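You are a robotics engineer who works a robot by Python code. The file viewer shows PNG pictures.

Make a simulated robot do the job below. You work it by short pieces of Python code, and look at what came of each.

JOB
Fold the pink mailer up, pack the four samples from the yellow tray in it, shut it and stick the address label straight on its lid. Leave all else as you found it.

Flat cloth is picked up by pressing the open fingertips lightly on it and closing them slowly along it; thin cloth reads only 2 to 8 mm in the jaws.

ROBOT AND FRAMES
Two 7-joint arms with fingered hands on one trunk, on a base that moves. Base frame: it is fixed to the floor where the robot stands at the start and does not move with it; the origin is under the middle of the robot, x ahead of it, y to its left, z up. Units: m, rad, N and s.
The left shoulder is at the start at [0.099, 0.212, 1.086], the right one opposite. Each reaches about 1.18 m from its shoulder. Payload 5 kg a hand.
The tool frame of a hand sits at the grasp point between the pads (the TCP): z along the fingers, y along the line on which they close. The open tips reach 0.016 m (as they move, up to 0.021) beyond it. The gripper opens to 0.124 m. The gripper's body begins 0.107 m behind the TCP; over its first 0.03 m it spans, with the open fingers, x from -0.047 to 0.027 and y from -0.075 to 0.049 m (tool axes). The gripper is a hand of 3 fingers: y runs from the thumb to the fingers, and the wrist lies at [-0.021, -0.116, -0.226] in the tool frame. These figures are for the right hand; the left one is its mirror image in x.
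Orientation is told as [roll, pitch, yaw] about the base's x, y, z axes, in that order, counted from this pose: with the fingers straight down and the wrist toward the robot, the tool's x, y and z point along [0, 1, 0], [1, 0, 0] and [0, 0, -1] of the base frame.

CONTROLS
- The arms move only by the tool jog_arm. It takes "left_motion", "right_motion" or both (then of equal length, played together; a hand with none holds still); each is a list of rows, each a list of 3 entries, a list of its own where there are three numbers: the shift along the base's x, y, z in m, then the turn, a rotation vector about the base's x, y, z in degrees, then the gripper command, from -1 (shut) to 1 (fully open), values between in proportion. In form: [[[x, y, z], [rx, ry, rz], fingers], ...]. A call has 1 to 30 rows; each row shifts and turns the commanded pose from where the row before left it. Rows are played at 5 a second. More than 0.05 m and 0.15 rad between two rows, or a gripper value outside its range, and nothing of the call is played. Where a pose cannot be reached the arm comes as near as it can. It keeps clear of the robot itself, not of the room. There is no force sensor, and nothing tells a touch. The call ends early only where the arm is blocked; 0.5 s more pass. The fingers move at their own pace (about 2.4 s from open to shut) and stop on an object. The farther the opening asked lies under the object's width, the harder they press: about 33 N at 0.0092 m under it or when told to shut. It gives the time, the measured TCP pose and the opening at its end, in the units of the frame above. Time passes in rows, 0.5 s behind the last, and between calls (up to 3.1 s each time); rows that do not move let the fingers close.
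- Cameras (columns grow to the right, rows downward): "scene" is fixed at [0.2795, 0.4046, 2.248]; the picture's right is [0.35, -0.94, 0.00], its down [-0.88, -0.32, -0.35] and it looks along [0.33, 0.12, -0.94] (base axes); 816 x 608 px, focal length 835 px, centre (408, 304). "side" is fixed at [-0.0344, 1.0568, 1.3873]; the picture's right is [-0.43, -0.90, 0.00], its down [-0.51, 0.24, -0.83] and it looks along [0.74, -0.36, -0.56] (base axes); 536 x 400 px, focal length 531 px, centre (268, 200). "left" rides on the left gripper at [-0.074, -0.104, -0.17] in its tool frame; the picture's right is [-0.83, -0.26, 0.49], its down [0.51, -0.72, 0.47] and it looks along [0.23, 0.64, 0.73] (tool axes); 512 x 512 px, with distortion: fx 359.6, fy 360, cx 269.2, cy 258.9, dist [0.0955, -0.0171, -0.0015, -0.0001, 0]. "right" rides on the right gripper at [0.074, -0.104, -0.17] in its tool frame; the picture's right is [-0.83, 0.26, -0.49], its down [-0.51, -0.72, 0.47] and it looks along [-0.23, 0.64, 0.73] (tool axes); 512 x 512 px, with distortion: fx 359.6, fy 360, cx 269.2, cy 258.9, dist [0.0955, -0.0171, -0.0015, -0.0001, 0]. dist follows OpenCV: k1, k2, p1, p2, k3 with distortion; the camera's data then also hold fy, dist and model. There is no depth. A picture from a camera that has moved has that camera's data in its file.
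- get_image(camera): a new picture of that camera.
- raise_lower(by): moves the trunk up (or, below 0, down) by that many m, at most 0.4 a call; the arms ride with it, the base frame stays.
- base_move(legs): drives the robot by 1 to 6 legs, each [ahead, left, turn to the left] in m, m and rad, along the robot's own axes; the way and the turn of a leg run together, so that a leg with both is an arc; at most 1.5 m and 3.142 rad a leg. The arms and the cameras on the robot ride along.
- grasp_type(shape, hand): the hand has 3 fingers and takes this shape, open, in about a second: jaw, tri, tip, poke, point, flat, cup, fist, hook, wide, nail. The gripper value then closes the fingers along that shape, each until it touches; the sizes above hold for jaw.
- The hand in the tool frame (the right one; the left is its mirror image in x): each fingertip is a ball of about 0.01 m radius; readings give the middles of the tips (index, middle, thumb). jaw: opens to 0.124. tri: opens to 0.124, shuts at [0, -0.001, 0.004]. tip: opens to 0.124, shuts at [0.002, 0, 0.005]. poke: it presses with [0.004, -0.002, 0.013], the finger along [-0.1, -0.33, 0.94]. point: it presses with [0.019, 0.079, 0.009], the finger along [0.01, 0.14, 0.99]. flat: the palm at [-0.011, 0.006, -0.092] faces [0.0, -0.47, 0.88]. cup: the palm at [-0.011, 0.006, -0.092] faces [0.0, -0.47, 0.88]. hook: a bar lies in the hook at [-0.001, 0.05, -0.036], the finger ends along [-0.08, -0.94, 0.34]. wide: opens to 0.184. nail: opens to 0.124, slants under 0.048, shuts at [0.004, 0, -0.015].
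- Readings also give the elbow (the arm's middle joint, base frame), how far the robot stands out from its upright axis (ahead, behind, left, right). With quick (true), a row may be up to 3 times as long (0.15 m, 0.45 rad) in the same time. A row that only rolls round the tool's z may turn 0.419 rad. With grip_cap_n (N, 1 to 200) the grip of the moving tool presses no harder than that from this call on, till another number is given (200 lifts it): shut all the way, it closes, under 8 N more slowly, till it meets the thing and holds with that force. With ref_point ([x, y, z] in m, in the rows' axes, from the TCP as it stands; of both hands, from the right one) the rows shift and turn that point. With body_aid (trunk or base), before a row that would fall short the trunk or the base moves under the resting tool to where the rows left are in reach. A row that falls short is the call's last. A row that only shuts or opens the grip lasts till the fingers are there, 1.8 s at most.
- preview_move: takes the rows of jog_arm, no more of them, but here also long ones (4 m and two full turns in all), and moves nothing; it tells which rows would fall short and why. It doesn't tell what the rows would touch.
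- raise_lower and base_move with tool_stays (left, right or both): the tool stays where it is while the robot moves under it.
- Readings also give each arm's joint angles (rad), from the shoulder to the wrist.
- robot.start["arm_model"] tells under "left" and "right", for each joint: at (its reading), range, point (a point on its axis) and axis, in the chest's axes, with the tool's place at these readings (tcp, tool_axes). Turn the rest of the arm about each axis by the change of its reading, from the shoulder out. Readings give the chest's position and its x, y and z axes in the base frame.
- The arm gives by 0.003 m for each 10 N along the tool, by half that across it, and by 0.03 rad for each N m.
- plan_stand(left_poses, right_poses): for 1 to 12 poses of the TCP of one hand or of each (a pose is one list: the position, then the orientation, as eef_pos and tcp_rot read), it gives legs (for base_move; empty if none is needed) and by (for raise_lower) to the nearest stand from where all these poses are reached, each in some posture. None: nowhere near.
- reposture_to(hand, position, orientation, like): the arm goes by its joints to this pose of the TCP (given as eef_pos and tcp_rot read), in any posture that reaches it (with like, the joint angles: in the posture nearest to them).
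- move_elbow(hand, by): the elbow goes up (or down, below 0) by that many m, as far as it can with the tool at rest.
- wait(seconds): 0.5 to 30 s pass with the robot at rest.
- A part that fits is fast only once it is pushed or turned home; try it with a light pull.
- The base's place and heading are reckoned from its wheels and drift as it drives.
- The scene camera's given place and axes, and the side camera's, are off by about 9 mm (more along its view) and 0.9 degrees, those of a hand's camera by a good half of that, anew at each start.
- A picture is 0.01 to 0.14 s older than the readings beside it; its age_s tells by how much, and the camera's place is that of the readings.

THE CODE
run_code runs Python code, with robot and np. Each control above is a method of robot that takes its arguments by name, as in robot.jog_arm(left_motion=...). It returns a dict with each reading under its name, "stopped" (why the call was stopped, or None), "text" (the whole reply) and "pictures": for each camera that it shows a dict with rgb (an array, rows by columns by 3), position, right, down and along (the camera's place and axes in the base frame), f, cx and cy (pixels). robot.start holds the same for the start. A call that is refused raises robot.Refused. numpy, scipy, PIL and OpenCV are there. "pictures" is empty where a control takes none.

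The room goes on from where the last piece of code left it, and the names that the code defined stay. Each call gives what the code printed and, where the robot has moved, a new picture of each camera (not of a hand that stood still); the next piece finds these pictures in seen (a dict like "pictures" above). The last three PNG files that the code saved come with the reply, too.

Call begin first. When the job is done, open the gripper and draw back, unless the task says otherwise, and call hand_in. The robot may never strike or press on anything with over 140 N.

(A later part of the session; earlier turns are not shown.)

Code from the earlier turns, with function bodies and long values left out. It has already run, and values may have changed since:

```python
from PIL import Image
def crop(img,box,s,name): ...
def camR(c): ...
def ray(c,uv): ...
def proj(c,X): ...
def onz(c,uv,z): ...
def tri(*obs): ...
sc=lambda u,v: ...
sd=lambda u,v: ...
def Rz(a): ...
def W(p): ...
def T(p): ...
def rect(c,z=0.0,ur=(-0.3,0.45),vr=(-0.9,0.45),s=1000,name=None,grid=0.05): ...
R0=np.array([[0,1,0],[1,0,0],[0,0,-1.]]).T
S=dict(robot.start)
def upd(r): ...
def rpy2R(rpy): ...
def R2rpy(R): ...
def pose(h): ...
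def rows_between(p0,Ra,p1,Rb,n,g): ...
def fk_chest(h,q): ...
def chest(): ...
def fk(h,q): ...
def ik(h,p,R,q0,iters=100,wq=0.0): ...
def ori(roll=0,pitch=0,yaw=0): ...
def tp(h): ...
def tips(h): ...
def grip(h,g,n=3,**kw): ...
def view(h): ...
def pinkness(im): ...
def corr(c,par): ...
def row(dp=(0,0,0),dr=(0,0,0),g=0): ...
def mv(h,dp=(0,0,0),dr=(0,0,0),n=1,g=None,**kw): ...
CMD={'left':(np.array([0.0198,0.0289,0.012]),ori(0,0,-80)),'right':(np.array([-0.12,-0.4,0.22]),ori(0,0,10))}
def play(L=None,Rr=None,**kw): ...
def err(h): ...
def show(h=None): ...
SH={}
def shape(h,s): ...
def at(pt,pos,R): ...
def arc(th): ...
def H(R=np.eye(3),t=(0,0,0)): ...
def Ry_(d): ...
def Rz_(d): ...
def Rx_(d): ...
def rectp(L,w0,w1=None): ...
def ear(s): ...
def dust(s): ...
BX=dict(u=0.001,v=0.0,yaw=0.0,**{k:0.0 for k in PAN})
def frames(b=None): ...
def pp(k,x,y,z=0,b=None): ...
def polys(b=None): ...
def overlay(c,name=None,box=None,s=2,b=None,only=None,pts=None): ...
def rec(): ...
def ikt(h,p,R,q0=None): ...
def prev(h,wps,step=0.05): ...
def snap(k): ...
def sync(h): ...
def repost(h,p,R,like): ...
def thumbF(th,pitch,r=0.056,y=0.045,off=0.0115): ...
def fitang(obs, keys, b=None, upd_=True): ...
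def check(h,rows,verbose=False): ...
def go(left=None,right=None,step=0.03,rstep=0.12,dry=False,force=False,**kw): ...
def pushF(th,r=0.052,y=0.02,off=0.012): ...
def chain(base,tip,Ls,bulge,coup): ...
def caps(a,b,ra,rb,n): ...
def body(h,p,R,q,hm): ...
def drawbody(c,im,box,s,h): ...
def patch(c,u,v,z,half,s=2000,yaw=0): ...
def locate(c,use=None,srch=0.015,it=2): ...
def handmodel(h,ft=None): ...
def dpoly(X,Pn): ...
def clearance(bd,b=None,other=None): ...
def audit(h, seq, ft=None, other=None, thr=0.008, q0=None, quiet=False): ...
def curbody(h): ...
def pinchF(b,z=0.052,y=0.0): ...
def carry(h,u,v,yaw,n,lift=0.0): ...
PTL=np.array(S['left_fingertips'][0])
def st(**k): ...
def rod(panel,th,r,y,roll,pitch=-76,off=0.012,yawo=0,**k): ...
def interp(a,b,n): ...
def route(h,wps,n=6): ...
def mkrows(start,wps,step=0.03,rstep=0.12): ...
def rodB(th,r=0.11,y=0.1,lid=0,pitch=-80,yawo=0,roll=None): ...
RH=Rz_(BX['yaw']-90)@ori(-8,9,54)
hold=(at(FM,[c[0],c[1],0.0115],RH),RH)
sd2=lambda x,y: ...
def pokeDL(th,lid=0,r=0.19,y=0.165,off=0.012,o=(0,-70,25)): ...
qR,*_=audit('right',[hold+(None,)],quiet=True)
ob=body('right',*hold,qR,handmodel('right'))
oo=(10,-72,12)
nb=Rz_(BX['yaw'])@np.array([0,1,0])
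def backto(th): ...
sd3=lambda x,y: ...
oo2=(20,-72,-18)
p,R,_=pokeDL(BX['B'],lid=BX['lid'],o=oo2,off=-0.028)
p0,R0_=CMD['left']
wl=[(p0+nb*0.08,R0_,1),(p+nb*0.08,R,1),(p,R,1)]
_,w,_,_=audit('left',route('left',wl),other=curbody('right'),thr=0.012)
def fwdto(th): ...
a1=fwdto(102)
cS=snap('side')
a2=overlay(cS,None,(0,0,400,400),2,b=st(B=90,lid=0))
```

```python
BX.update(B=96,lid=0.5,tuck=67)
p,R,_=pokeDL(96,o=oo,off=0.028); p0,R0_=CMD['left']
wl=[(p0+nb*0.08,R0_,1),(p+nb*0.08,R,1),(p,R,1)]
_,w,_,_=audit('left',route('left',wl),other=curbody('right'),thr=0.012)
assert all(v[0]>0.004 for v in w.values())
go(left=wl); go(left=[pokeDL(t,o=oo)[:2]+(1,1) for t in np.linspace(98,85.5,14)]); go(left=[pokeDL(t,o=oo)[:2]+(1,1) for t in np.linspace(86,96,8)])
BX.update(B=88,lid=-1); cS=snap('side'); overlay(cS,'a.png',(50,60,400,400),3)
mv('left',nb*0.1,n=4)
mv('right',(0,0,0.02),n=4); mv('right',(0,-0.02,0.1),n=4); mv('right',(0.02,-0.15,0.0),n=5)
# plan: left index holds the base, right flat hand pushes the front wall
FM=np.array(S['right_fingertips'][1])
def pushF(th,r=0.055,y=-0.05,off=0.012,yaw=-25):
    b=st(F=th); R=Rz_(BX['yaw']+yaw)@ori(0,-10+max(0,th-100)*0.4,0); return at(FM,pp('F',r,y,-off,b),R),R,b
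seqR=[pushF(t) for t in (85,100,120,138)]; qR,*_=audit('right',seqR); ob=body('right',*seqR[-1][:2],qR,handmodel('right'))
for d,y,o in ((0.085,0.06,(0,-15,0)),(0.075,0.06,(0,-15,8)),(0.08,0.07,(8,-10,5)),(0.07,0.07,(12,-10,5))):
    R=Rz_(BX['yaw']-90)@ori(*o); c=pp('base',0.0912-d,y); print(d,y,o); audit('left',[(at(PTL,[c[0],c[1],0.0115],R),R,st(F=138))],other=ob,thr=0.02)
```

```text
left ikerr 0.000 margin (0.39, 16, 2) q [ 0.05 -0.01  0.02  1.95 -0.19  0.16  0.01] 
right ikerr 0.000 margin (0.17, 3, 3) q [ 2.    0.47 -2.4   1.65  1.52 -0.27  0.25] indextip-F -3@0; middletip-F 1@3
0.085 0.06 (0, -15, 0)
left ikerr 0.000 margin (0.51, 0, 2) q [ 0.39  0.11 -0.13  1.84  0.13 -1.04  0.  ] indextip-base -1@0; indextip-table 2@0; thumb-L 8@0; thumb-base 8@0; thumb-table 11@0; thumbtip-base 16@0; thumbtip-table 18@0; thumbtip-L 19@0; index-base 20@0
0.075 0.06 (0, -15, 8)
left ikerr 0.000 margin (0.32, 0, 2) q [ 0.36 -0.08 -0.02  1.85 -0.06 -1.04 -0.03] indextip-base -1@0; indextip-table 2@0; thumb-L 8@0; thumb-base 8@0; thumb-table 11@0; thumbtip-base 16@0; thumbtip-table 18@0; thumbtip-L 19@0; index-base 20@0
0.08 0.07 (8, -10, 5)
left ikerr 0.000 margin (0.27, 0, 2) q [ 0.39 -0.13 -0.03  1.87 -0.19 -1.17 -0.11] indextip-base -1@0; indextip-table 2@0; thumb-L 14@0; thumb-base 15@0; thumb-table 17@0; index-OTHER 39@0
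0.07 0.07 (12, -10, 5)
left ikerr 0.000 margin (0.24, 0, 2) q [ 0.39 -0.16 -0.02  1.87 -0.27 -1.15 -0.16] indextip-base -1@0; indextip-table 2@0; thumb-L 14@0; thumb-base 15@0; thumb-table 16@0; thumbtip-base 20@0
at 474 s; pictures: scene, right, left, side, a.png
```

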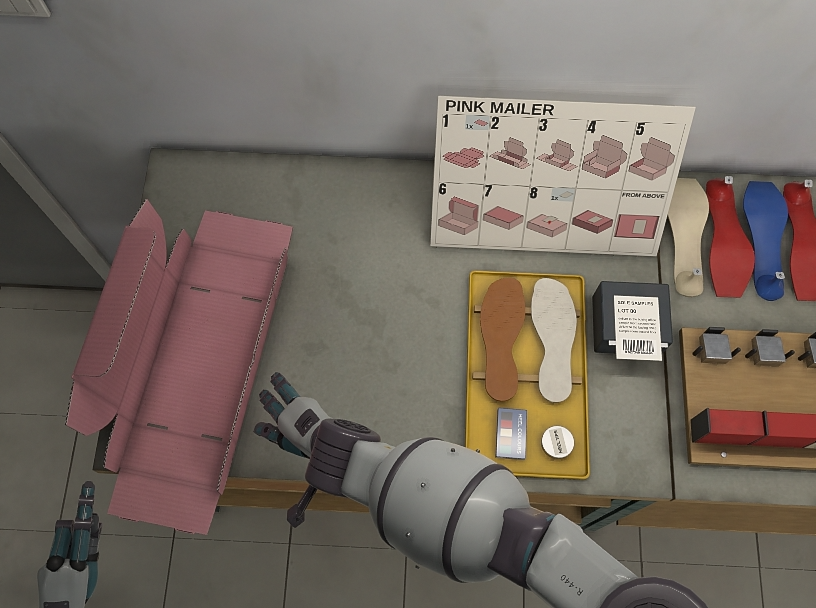

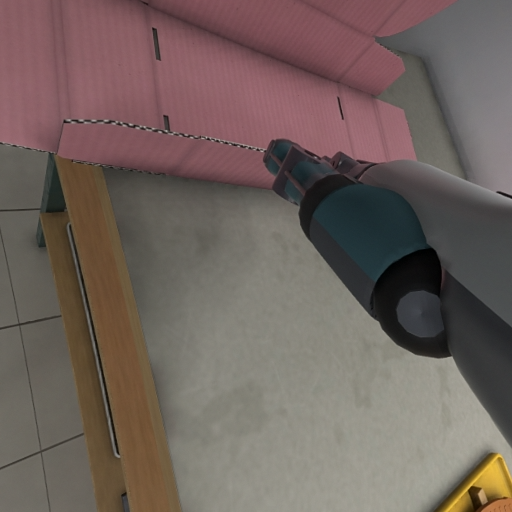

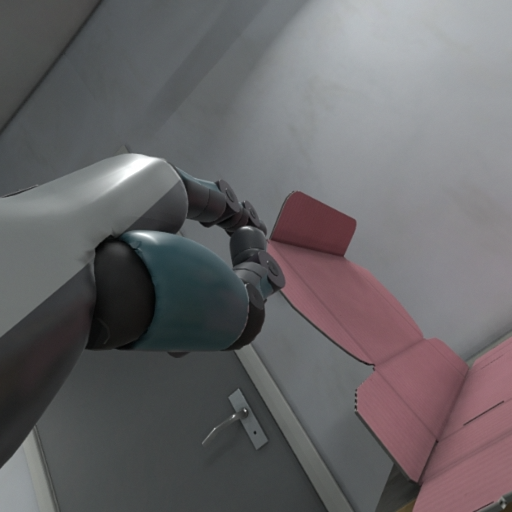

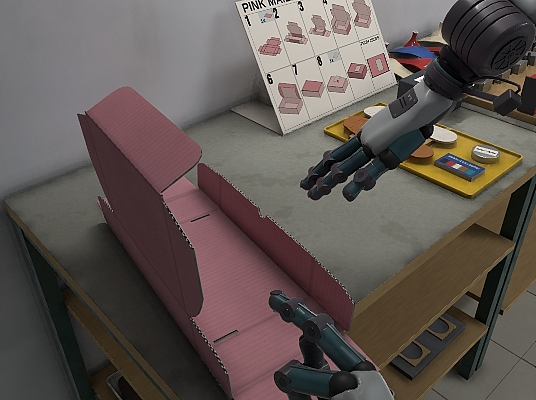

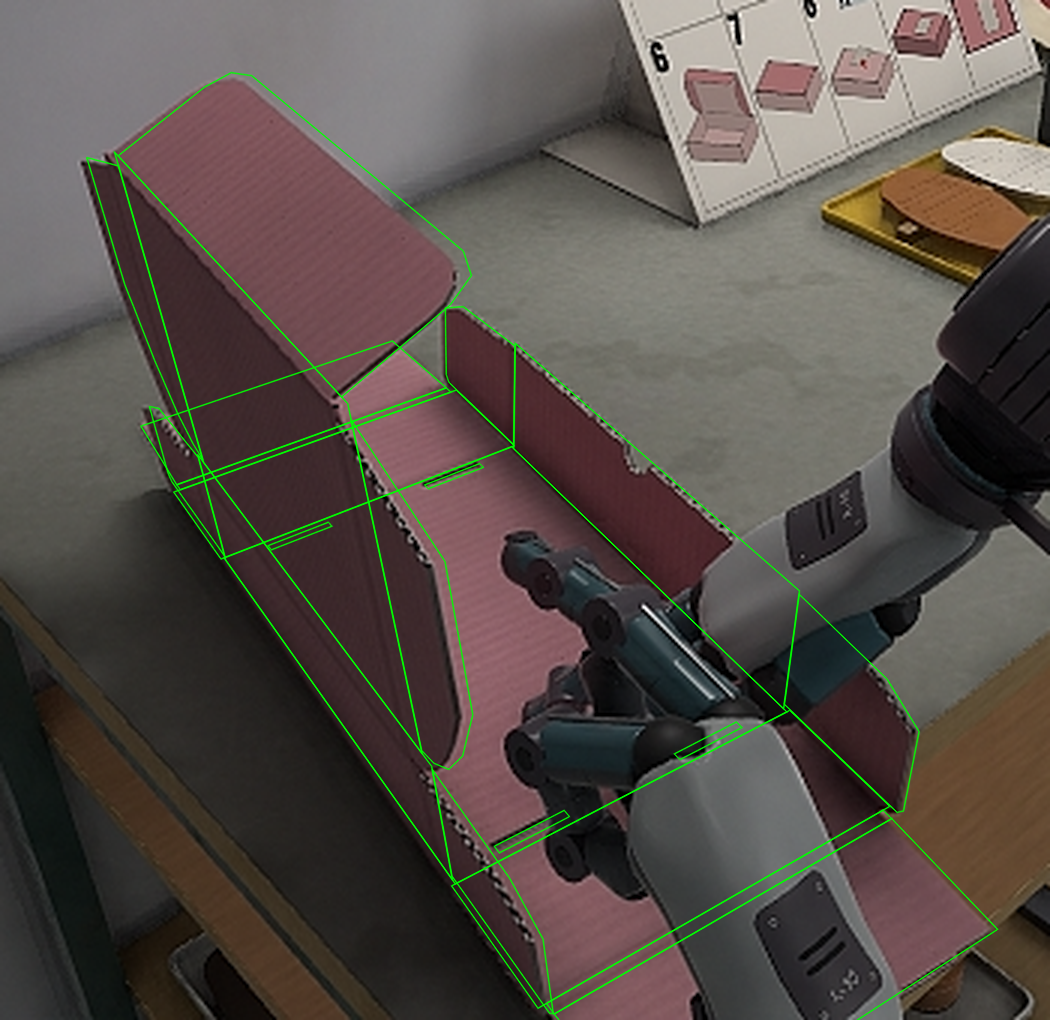

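```python
BX.update(B=86.5,lid=0)
RL=Rz_(BX['yaw']-90)@ori(0,-8,0); c=pp('base',0.0912-0.085,0.06); hl=at(PTL,[c[0],c[1],0.0115],RL)
wl=[(hl+nb*0.16+[0,0,0.08],RL,1),(hl+[0,0,0.05],RL,1),(hl+[0,0,0.005],RL,1)]
_,w,_,_=audit('left',route('left',wl),other=curbody('right'),thr=0.012); assert all(v[0]>0.002 for v in w.values())
go(left=wl+[(hl+[0,0,-0.009],RL,1,5)]); show('left'); print(tips('left')[0],S['left_fingertips'][0])
def pushF(th,r=0.055,y=-0.04,off=0.012,yaw=-15):
    b=st(F=th); R=Rz_(BX['yaw']+yaw)@ori(0,-10+max(0,th-100)*0.4,0); return at(FM,pp('F',r,y,-off,b),R),R,b
p,R,_=pushF(85,off=0.025); wr=[(p+[0,-0.03,0.06],R,1),(p,R,1)]
_,w,_,_=audit('right',route('right',wr),other=curbody('left'),thr=0.012); assert all(v[0]>0.002 for v in w.values())
go(right=wr); go(right=[pushF(t)[:2]+(1,1) for t in range(84,125,4)]); show(); locate(snap('scene'),['base','L','R','Li','Ri'])
overlay(snap('left'),'a.png',s=2,b=st(F=124));
```

```text
left ikerr 0.000 margin (0.16, 3, 4) q [ 0.45  0.11 -0.13  1.84  0.13 -1.22  0.01] indextip-base 4@17; indextip-table 7@17
left [-0.1361  0.186  -0.005 ] rpy [-0.1 -9.1 -8.2] err [-0.3  0.2  3. ] [-0.3 -1.1  0.1] w 0.1188 point q [ 0.46  0.23 -0.24  1.82  0.17 -1.15  0.15] elb [-0.69  0.34  0.07]
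[-0.0618  0.1563  0.0087] [-0.0188, 0.0789, -0.0011]
right ikerr 0.000 margin (0.4, 2, 3) q [ 1.57  0.78 -1.86  1.53  2.08 -0.39 -0.89] 
left [-0.1343  0.187  -0.0042] rpy [-0.1 -9.3 -8. ] err [1.5 1.1 3.8] [-0.2 -1.3  0.3] w 0.1188 point q [ 0.46  0.22 -0.24  1.82  0.17 -1.15  0.15] elb [-0.69  0.34  0.07]
right [-0.1208 -0.0355  0.0305] rpy [-0.1 -0.6 66.2] err [-0.9 -0.1  2.3] [ 0.1 -0.1 -0.5] w 0.0 flat q [ 1.78  0.63 -2.08  1.54  1.88 -0.41 -0.48] elb [-0.4  -0.43  0.48]
box [-0.0033  0.1442 81.5547] 4 0.22
at 484 s; pictures: scene, right, left, side, a.png
```

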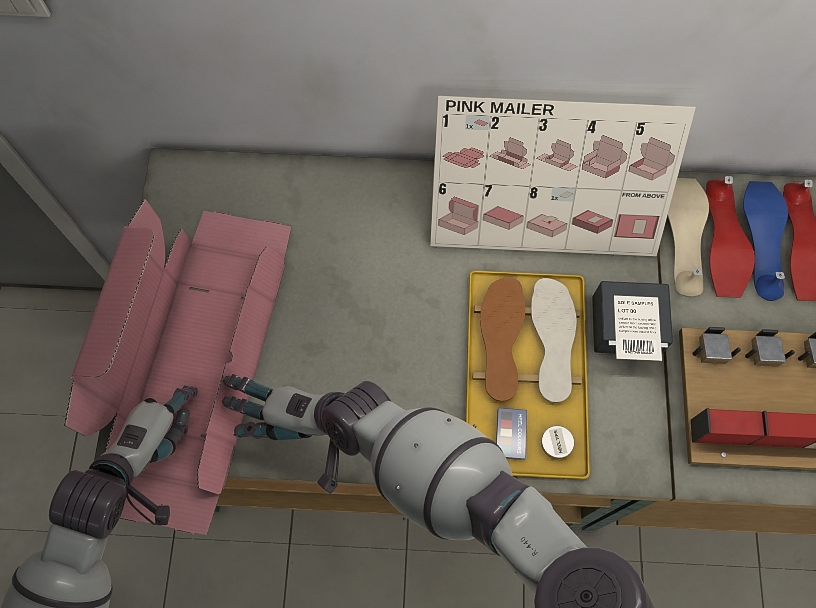

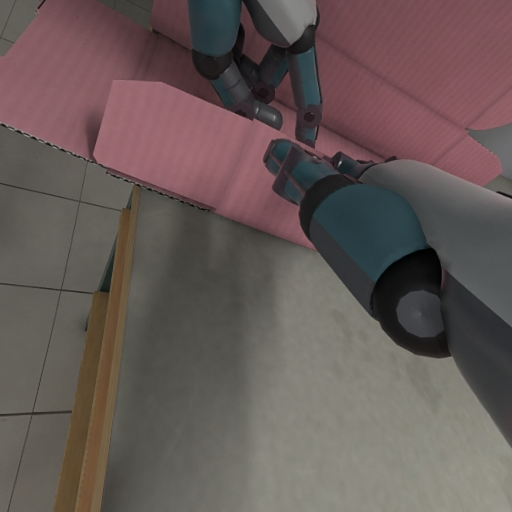

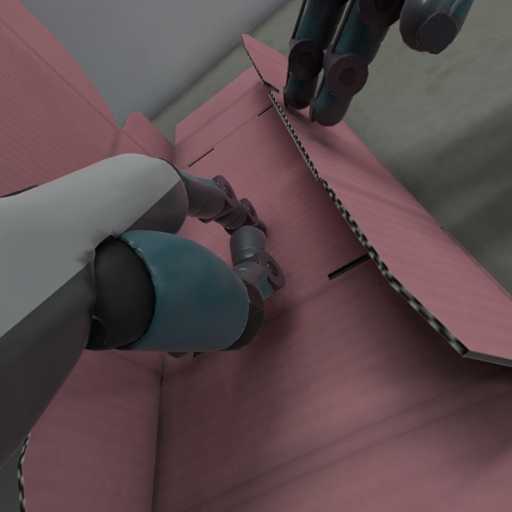

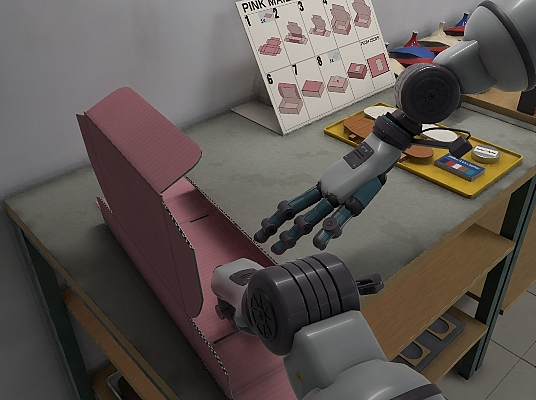

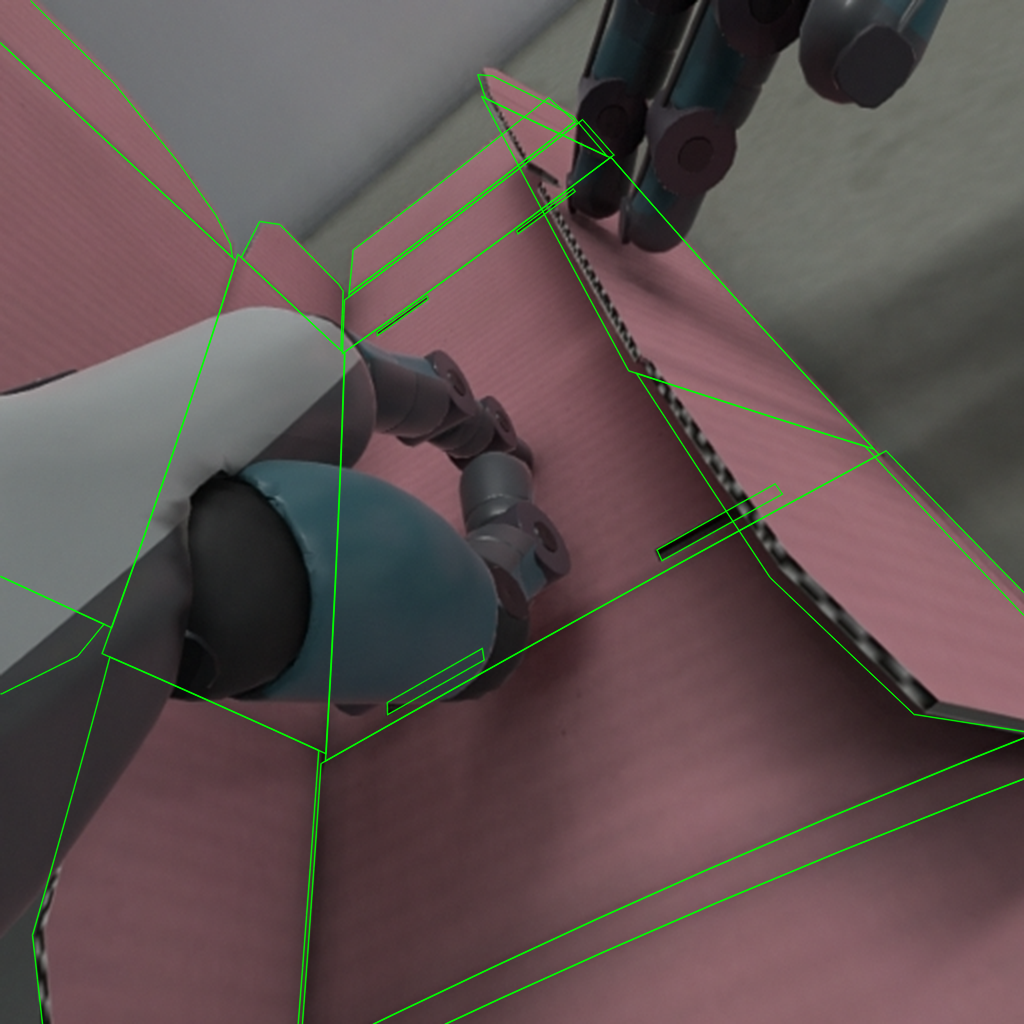

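```python
go(right=[pushF(t)[:2]+(1,1) for t in (128,132,135,138)]); show('right')
a1=overlay(snap('left'),None,(200,0,512,400),2.2,b=st(F=135),only=['F','FL','base'])
go(right=[pushF(t)[:2]+(1,1) for t in range(134,69,-4)]); upd(robot.wait(seconds=2))
locate(snap('scene'),['base','L','R','Li','Ri']); BX['F']=90
cL=snap('left'); a2=overlay(cL,None,(200,0,512,400),2.2,only=['F','FL','base']); Image.fromarray(np.hstack([a1,a2])).save('a.png')
```

```text
right [-0.1188 -0.0222  0.0368] rpy [-0.1  4.4 66.4] err [-0.9 -0.1  2.5] [ 0.7 -0.4 -0.2] w 0.0 flat q [ 1.85  0.56 -2.15  1.52  1.85 -0.46 -0.38] elb [-0.38 -0.4   0.51]
box [-0.0035  0.1439 81.5722] 5 0.28
at 492 s; pictures: scene, right, left, side, a.png
```

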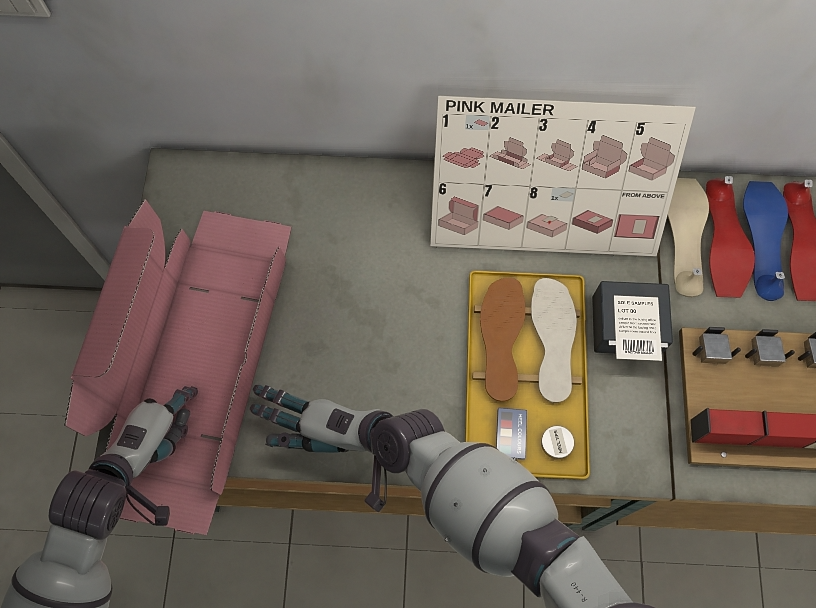

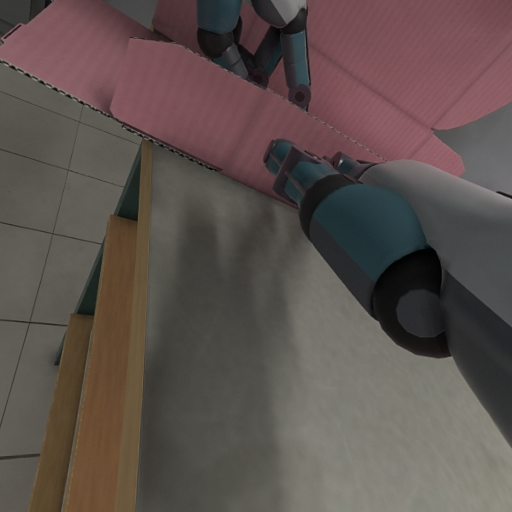

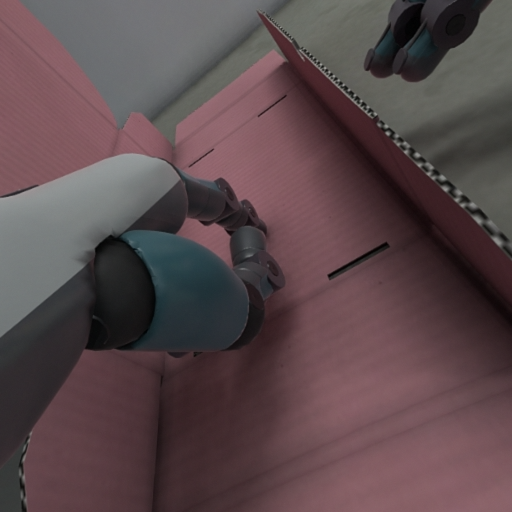

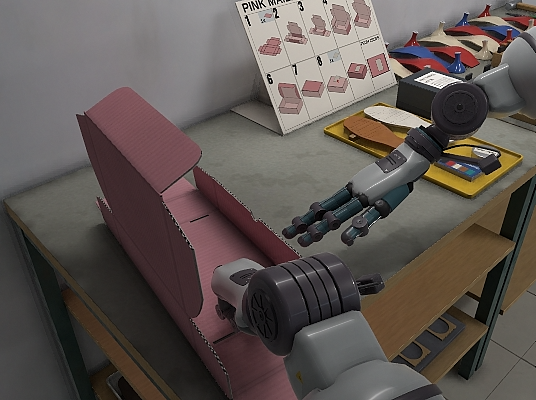

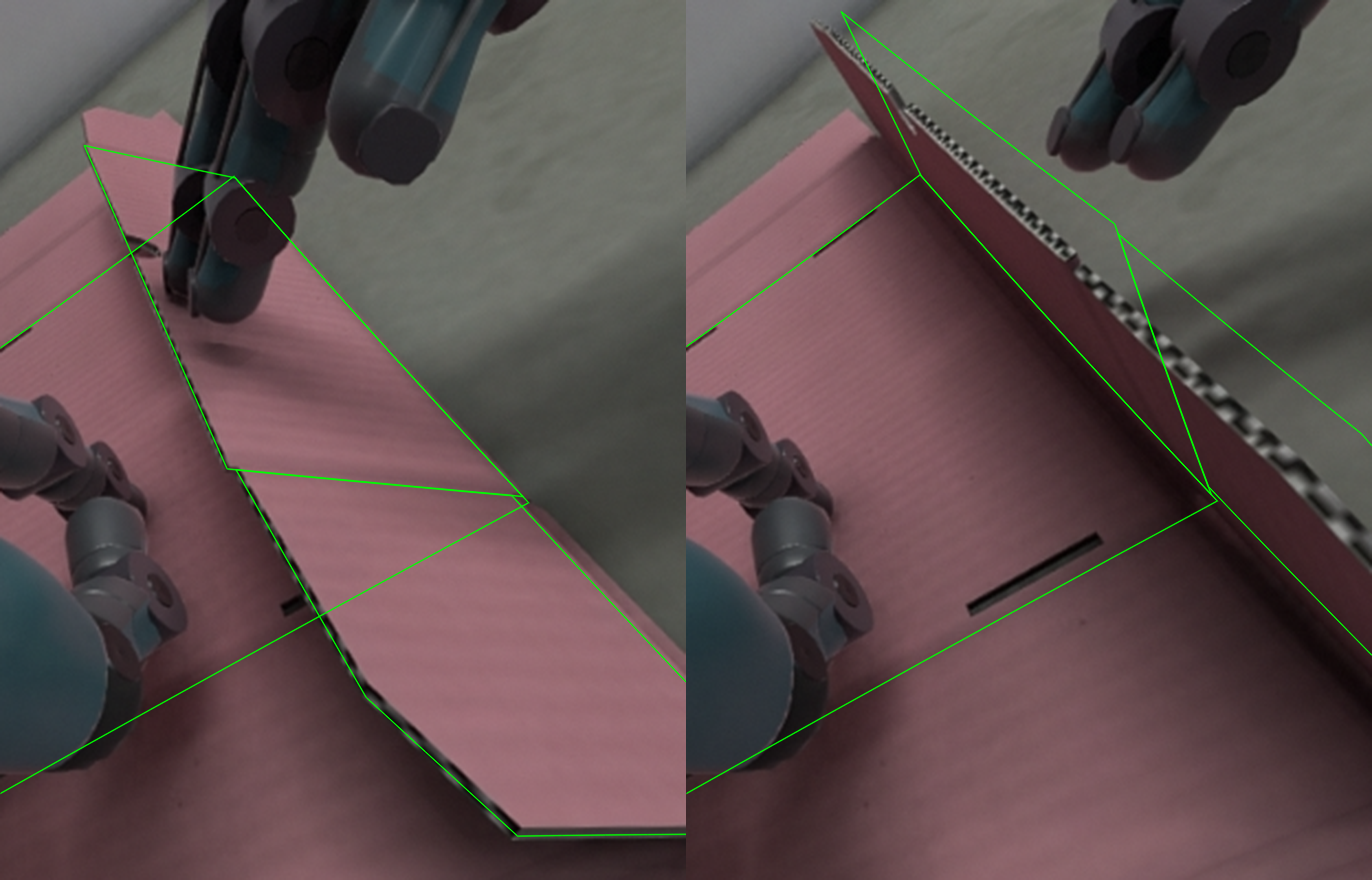

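```python
BX['F']=99
def hookF(th,off=0.012,dz=0):
    b=st(F=th); R=Rz_(BX['yaw']-15)@ori(0,40,0); return at(FM,pp('F',0.062,0.04,off,b)+[0,0,dz],R),R,b
mv('right',(0,-0.02,0.08),n=3)
shape('right','point'); PTR=np.array(S['right_fingertips'][0]); print(S['right_fingertips'])
def hookF(th,off=0.012,dz=0):
    b=st(F=th); R=Rz_(BX['yaw']-45)@ori(0,10,0); return at(PTR,pp('F',0.06,0.03,off,b)+[0,0,dz],R),R,b
wr=[hookF(99,0.025,0.06)[:2]+(1,),hookF(99,0.025)[:2]+(1,)]
_,w,_,_=audit('right',route('right',wr)+[hookF(t) for t in (99,93,87)],other=curbody('left'),thr=0.012)
```

```text
[[0.0186, 0.077, -0.0004], [-0.0144, -0.0091, -0.0689], [0.0228, 0.037, -0.0327]]
right ikerr 0.000 margin (0.26, 14, 3) q [ 1.99  0.35 -2.31  1.36  1.7  -0.49  0.38] indextip-F -1@12; index-F 0@12; thumbtip-F 11@11
at 494 s; pictures: scene, right, side
```

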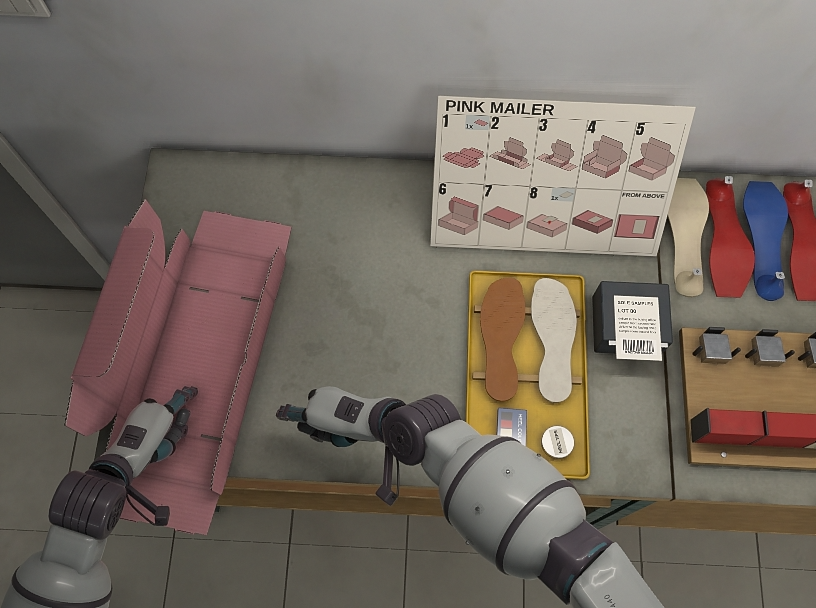

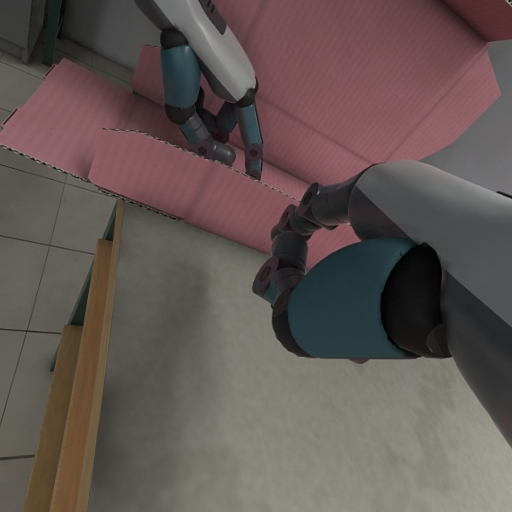

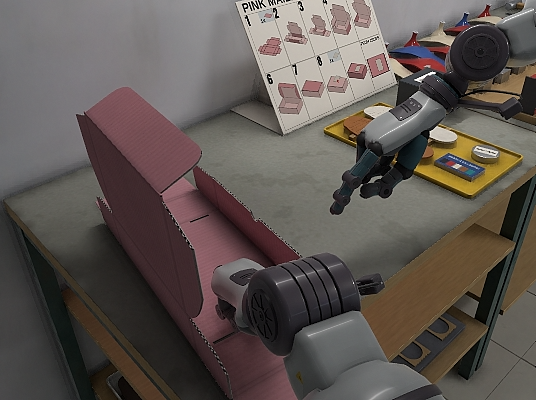

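```python
go(right=wr); go(right=[hookF(t)[:2]+(1,1) for t in np.linspace(100,88,7)]); go(right=[hookF(88,0.028)[:2]+(1,4),hookF(88,0.028,0.05)[:2]+(1,)])
BX['F']=89; cL=snap('left'); overlay(cL,'a.png',(200,0,512,400),2.2,only=['F','FL','base'])
SHL={k:np.array(v)*[-1,1,1] for k,v in SH.items()}
SH['poke']=[[0.0044,0.0,0.005],[-0.0127,-0.0039,-0.0571],[0.0091,-0.0045,-0.0483]]; SHL['poke']=np.array(SH['poke'])*[-1,1,1]
for u,y,o in ((0.0,-0.04,(0,5,45)),(-0.01,-0.04,(0,10,60)),(-0.02,-0.05,(10,10,45)),(-0.01,-0.03,(15,10,30))):
    R=Rz_(BX['yaw']-90)@ori(*o); c=pp('base',u,y); hold=(at(PTR,[c[0],c[1],0.0115],R),R); print(u,y,o); qR,*_=audit('right',[hold+(None,)],thr=0.015)
    ob=body('right',*hold,qR,handmodel('right'))
    for ear_,s in (('FL',1),('BL',-1)):
        R=Rz_(BX['yaw']-90)@ori(0,-25,0)
        seq=[(at(SHL['poke'][0],pp(ear_,0.062,s*0.045,-0.012,st(**{ear_:t})),R),R,st(**{ear_:t})) for t in range(0,136,15)]
        audit('left',seq,ft=SHL['poke'],other=ob,thr=0.008)
```

```text
0.0 -0.04 (0, 5, 45)
right ikerr 0.000 margin (0.38, 0, 3) q [ 1.81  0.26 -2.19  1.21  1.47 -0.47  0.52] indextip-base -1@0; indextip-table 2@0; middletip-F 3@0; middle-F 4@0; thumb-F 8@0
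left ikerr 0.000 margin (0.42, 1, 4) q [ 0.43  0.16 -0.29  1.88  0.   -0.92  0.23] index-FL -0@9; indextip-FL 1@9; middle-FL 8@0; thumb-FL 8@0; palm-OTHER 19@9
left ikerr 0.000 margin (0.46, 2, 4) q [ 0.43  0.24 -0.19  1.86  0.17 -0.9   0.12] middle-DL -6@2; index-BL -3@0; index-DL -3@0; indextip-BL -1@0; thumb-BL 1@0; palm-DL 2@2; middle-BL 7@9
-0.01 -0.04 (0, 10, 60)
right ikerr 0.000 margin (0.56, 0, 3) q [ 1.72  0.26 -2.    1.03  1.82 -0.65 -0.19] middle-F -7@0; middletip-F -3@0; thumb-F -2@0; indextip-base -1@0; indextip-table 2@0
left ikerr 0.000 margin (0.42, 1, 4) q [ 0.43  0.16 -0.29  1.88  0.   -0.92  0.23] index-FL -0@9; indextip-FL 1@9; middle-FL 8@0; thumb-FL 8@0
left ikerr 0.000 margin (0.46, 2, 4) q [ 0.43  0.24 -0.19  1.86  0.17 -0.9   0.12] middle-DL -6@2; index-BL -3@0; index-DL -3@0; indextip-BL -1@0; thumb-BL 1@0; palm-DL 2@2; middle-BL 7@9
-0.02 -0.05 (10, 10, 45)
right ikerr 0.000 margin (0.56, 0, 3) q [ 1.71  0.3  -2.01  1.06  1.84 -0.62  0.11] middle-F -9@0; thumb-F -6@0; middletip-F -3@0; indextip-base -1@0; indextip-table 2@0
left ikerr 0.000 margin (0.42, 1, 4) q [ 0.43  0.16 -0.29  1.88  0.   -0.92  0.23] index-FL -0@9; indextip-FL 1@9; middle-FL 8@0; thumb-FL 8@0
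left ikerr 0.000 margin (0.46, 2, 4) q [ 0.43  0.24 -0.19  1.86  0.17 -0.9   0.12] middle-DL -6@2; index-BL -3@0; index-DL -3@0; indextip-BL -1@0; thumb-BL 1@0; palm-DL 2@2; middle-BL 7@9
-0.01 -0.03 (15, 10, 30)
right ikerr 0.000 margin (0.43, 0, 3) q [ 1.78  0.31 -2.14  1.24  1.61 -0.49  0.74] middletip-F -6@0; middle-F -4@0; indextip-base -1@0; indextip-table 2@0; thumb-F 7@0; palm-F 14@0
left ikerr 0.000 margin (0.42, 1, 4) q [ 0.43  0.16 -0.29  1.88  0.   -0.92  0.23] index-FL -0@9; indextip-FL 1@9; middle-FL 8@0; thumb-FL 8@0
left ikerr 0.000 margin (0.46, 2, 4) q [ 0.43  0.24 -0.19  1.86  0.17 -0.9   0.12] middle-DL -6@2; index-BL -3@0; index-DL -3@0; indextip-BL -1@0; thumb-BL 1@0; palm-DL 2@2; middle-BL 7@9
at 500 s; pictures: scene, right, left, side, a.png
```

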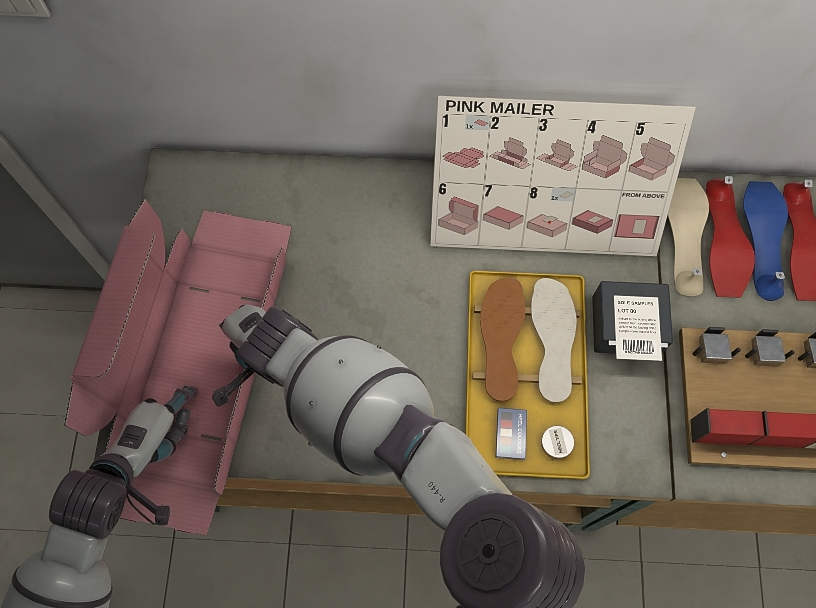

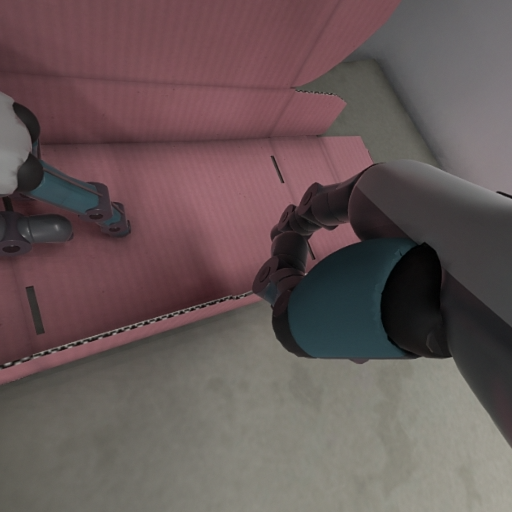

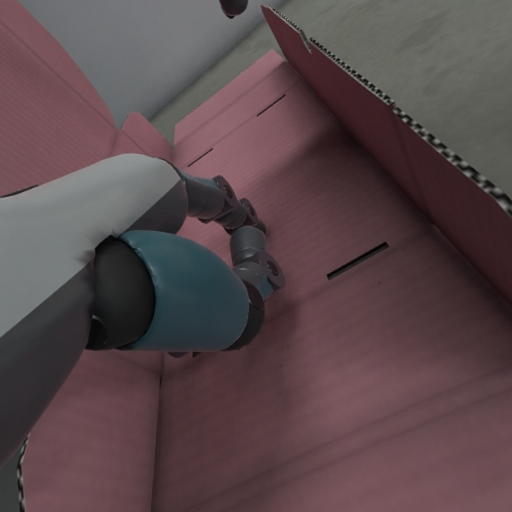

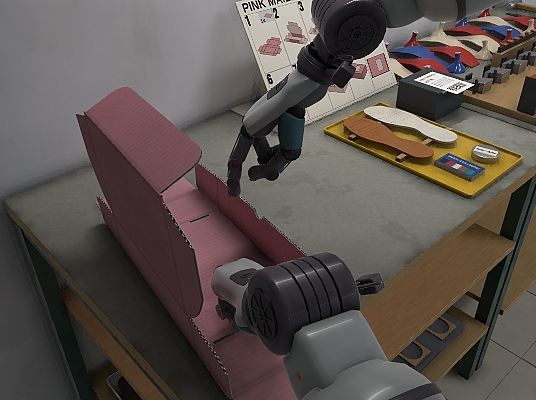

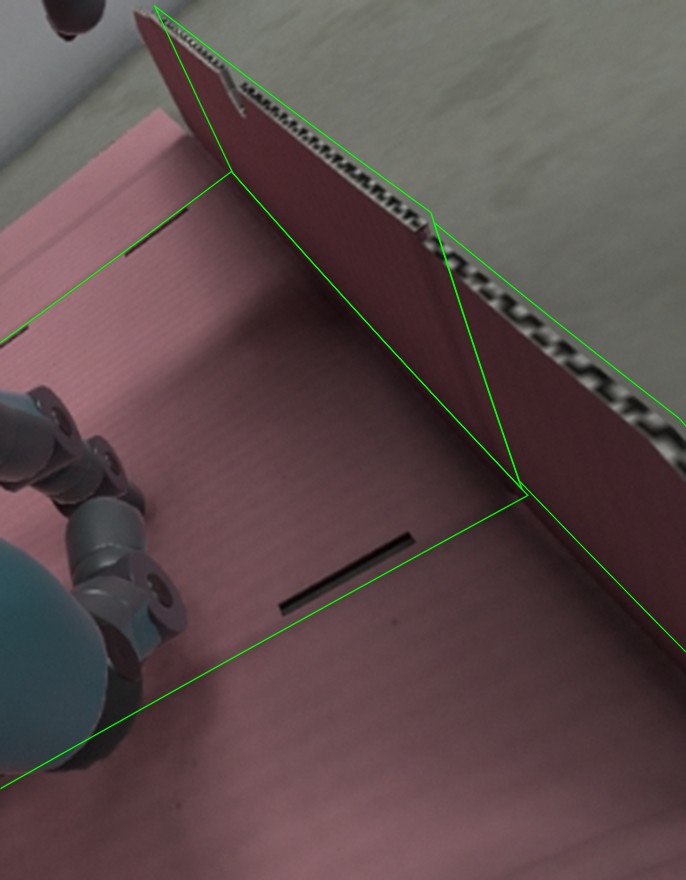

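```python
go(right=[hookF(92,0.025)[:2]+(1,)]+[hookF(t)[:2]+(1,1) for t in np.linspace(92,84,6)]); go(right=[hookF(88,0.028)[:2]+(1,4),hookF(88,0.028,0.05)[:2]+(1,)])
cL=snap('left'); overlay(cL,'a.png',(200,0,512,400),2.2,only=['F','FL','base'])
mv('left',(0,0,0.02),n=3); mv('left',nb*0.15+[0,0,0.06],n=6)
RH=Rz_(BX['yaw']-90)@ori(0,8,35); c=pp('base',0.008,-0.03); hold=(at(PTR,[c[0],c[1],0.0115],RH),RH)
wr=[(hold[0]+[0,0,0.09],RH,1),(hold[0]+[0,0,0.005],RH,1)]
_,w,_,_=audit('right',route('right',wr),other=curbody('left'),thr=0.012); assert all(v[0]>0.002 for v in w.values())
go(right=wr+[(hold[0]+[0,0,-0.008],RH,1,5)]); show('right'); locate(snap('scene'),['base','L','R','Li','Ri'])
def earpush(e,t,off=0.012,x=0.06,z=0.042,pitch=-25):
    s=1 if e in('FL','BR') else -1; b=st(**{e:t})
    yaw=np.interp(t,[0,90,140],[32,0,-8])*(1 if e in('FL','BR') else -1.15)
    R=Rz_(BX['yaw']-90+(0 if e[1]=='L' else 180))@ori(0,pitch,yaw)
    return at(PTL,pp(e,x,s*z,-off,b),R),R,b
for e in ('FL','BL'): audit('left',[earpush(e,t) for t in range(0,141,10)],other=curbody('right'),thr=0.012)
```

```text
right ikerr 0.000 margin (0.35, 11, 3) q [ 1.85  0.21 -2.21  1.26  1.35 -0.57  0.86] indextip-base 4@11; indextip-table 7@11
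right [-0.0345  0.0973  0.0198] rpy [ 0.5  6.8 26.4] err [-2.   0.7  6. ] [ 0.9 -0.9 -0.2] w 0.119 point q [ 1.81  0.24 -2.16  1.27  1.27 -0.59  0.88] elb [-0.33 -0.26  0.49]
box [-0.0034  0.144  81.5399] 7 0.31
left ikerr 0.000 margin (0.22, 0, 2) q [ 0.38  0.46 -0.43  1.93  0.16 -0.77  0.35] indextip-FL 1@0; index-FL 3@0
left ikerr 0.000 margin (0.44, 14, 2) q [ 0.25  0.04 -0.04  1.96 -0.03 -0.86  0.07] indextip-BL 1@14; index-BL 7@0
at 510 s; pictures: scene, right, left, side, a.png
```

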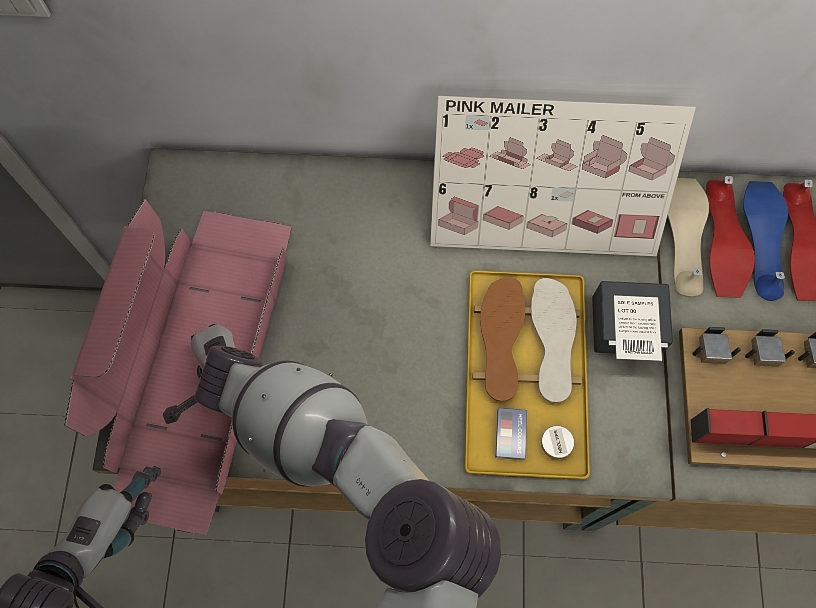

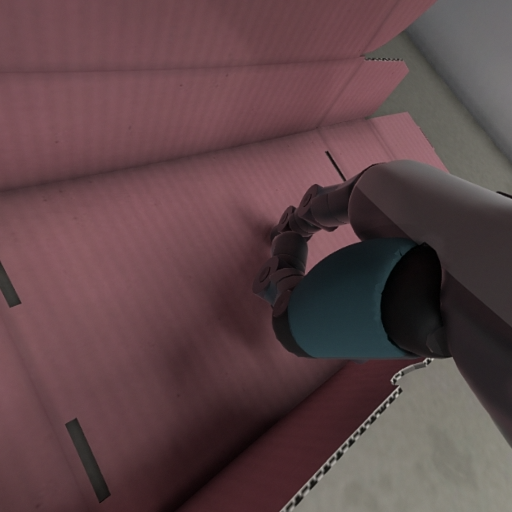

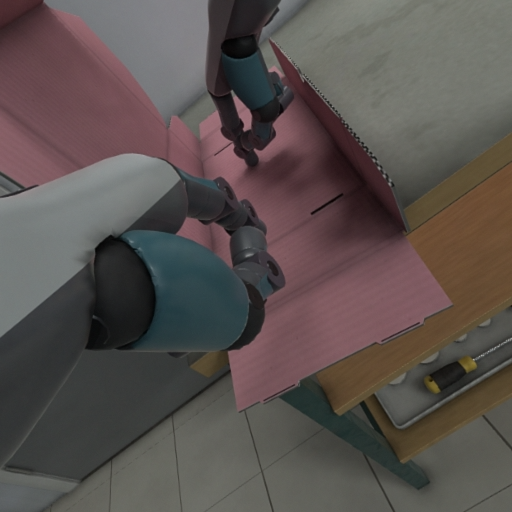

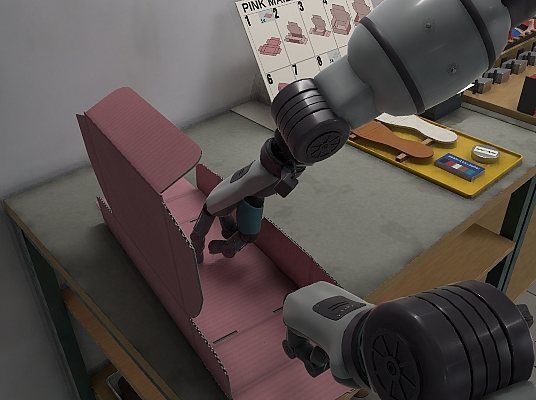

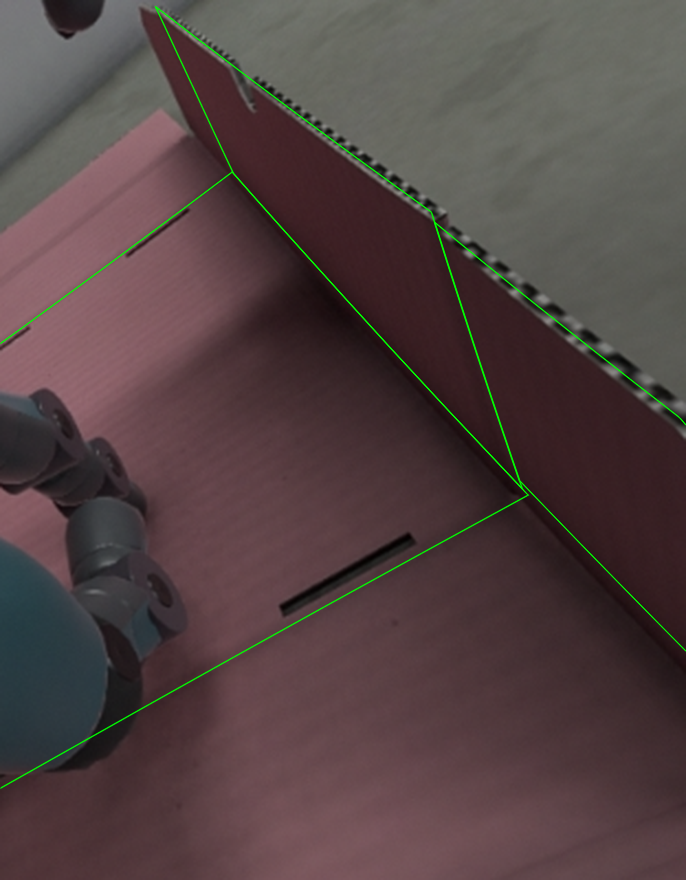

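```python
BX['F']=88.5
def safe(h,wps,minc=0.002,thr=0.01,ft=None,n=6,ignore=(),**kw):
    o='right' if h=='left' else 'left'
    _,w,e,_=audit(h,route(h,wps,n),other=curbody(o),thr=thr,ft=ft)
    bad=[k for k,v in w.items() if v[0]<minc and k not in ignore and k[1] not in ignore]
    if bad: raise RuntimeError('collision predicted %s'%bad)
    go(**{h:wps},**kw)
def doear(h,e,top=135,fn=None):
    fn=fn or earpush
    go(**{h:[fn(e,t,z=0.039)[:2]+(1,1) for t in list(range(0,top,6))+[top]]}); upd(robot.wait(seconds=0.5)); show(h)
    a=overlay(snap('scene'),None,(60,300,300,560),3,b=st(**{e:top}),only=['F','B','FL','BL','FR','BR','base'])
    go(**{h:[fn(e,t,z=0.039)[:2]+(1,1) for t in range(top-5,60,-6)]}); return a
p,R,_=earpush('FL',0,off=0.03,z=0.039); p0,R0_=CMD['left']
safe('left',[(p0+nb*0.04+[0,-0.03,0],R0_,1),(p+nb*0.05+[0,0,0.02],R,1),(p,R,1)])
a1=doear('left','FL'); BX['FL']=92
locate(snap('scene'),['base','L','R','Li','Ri'])
a2=overlay(snap('scene'),None,(60,300,300,560),3,only=['F','B','FL','BL','base']); Image.fromarray(np.hstack([a1,a2])).save('a.png')
overlay(snap('left'),'b.png',s=2,only=['F','B','FL','BL','base']);
```

```text
left ikerr 0.000 margin (0.17, 6, 4) q [ 0.05 -0.19 -0.48  2.   -1.03 -1.09  0.83] 
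left [-0.1701  0.1552  0.0093] rpy [  0.1 -25.3 -15.4] err [-0.8  0.6  0.3] [-0.  -0.3  0.3] w 0.119 point q [ 0.6   0.73 -0.82  1.95 -0.04 -0.76  0.9 ] elb [-0.67  0.54  0.17]
box [-0.0031  0.1441 81.5466] 7 0.16
at 522 s; pictures: scene, right, left, side, a.png, b.png
```

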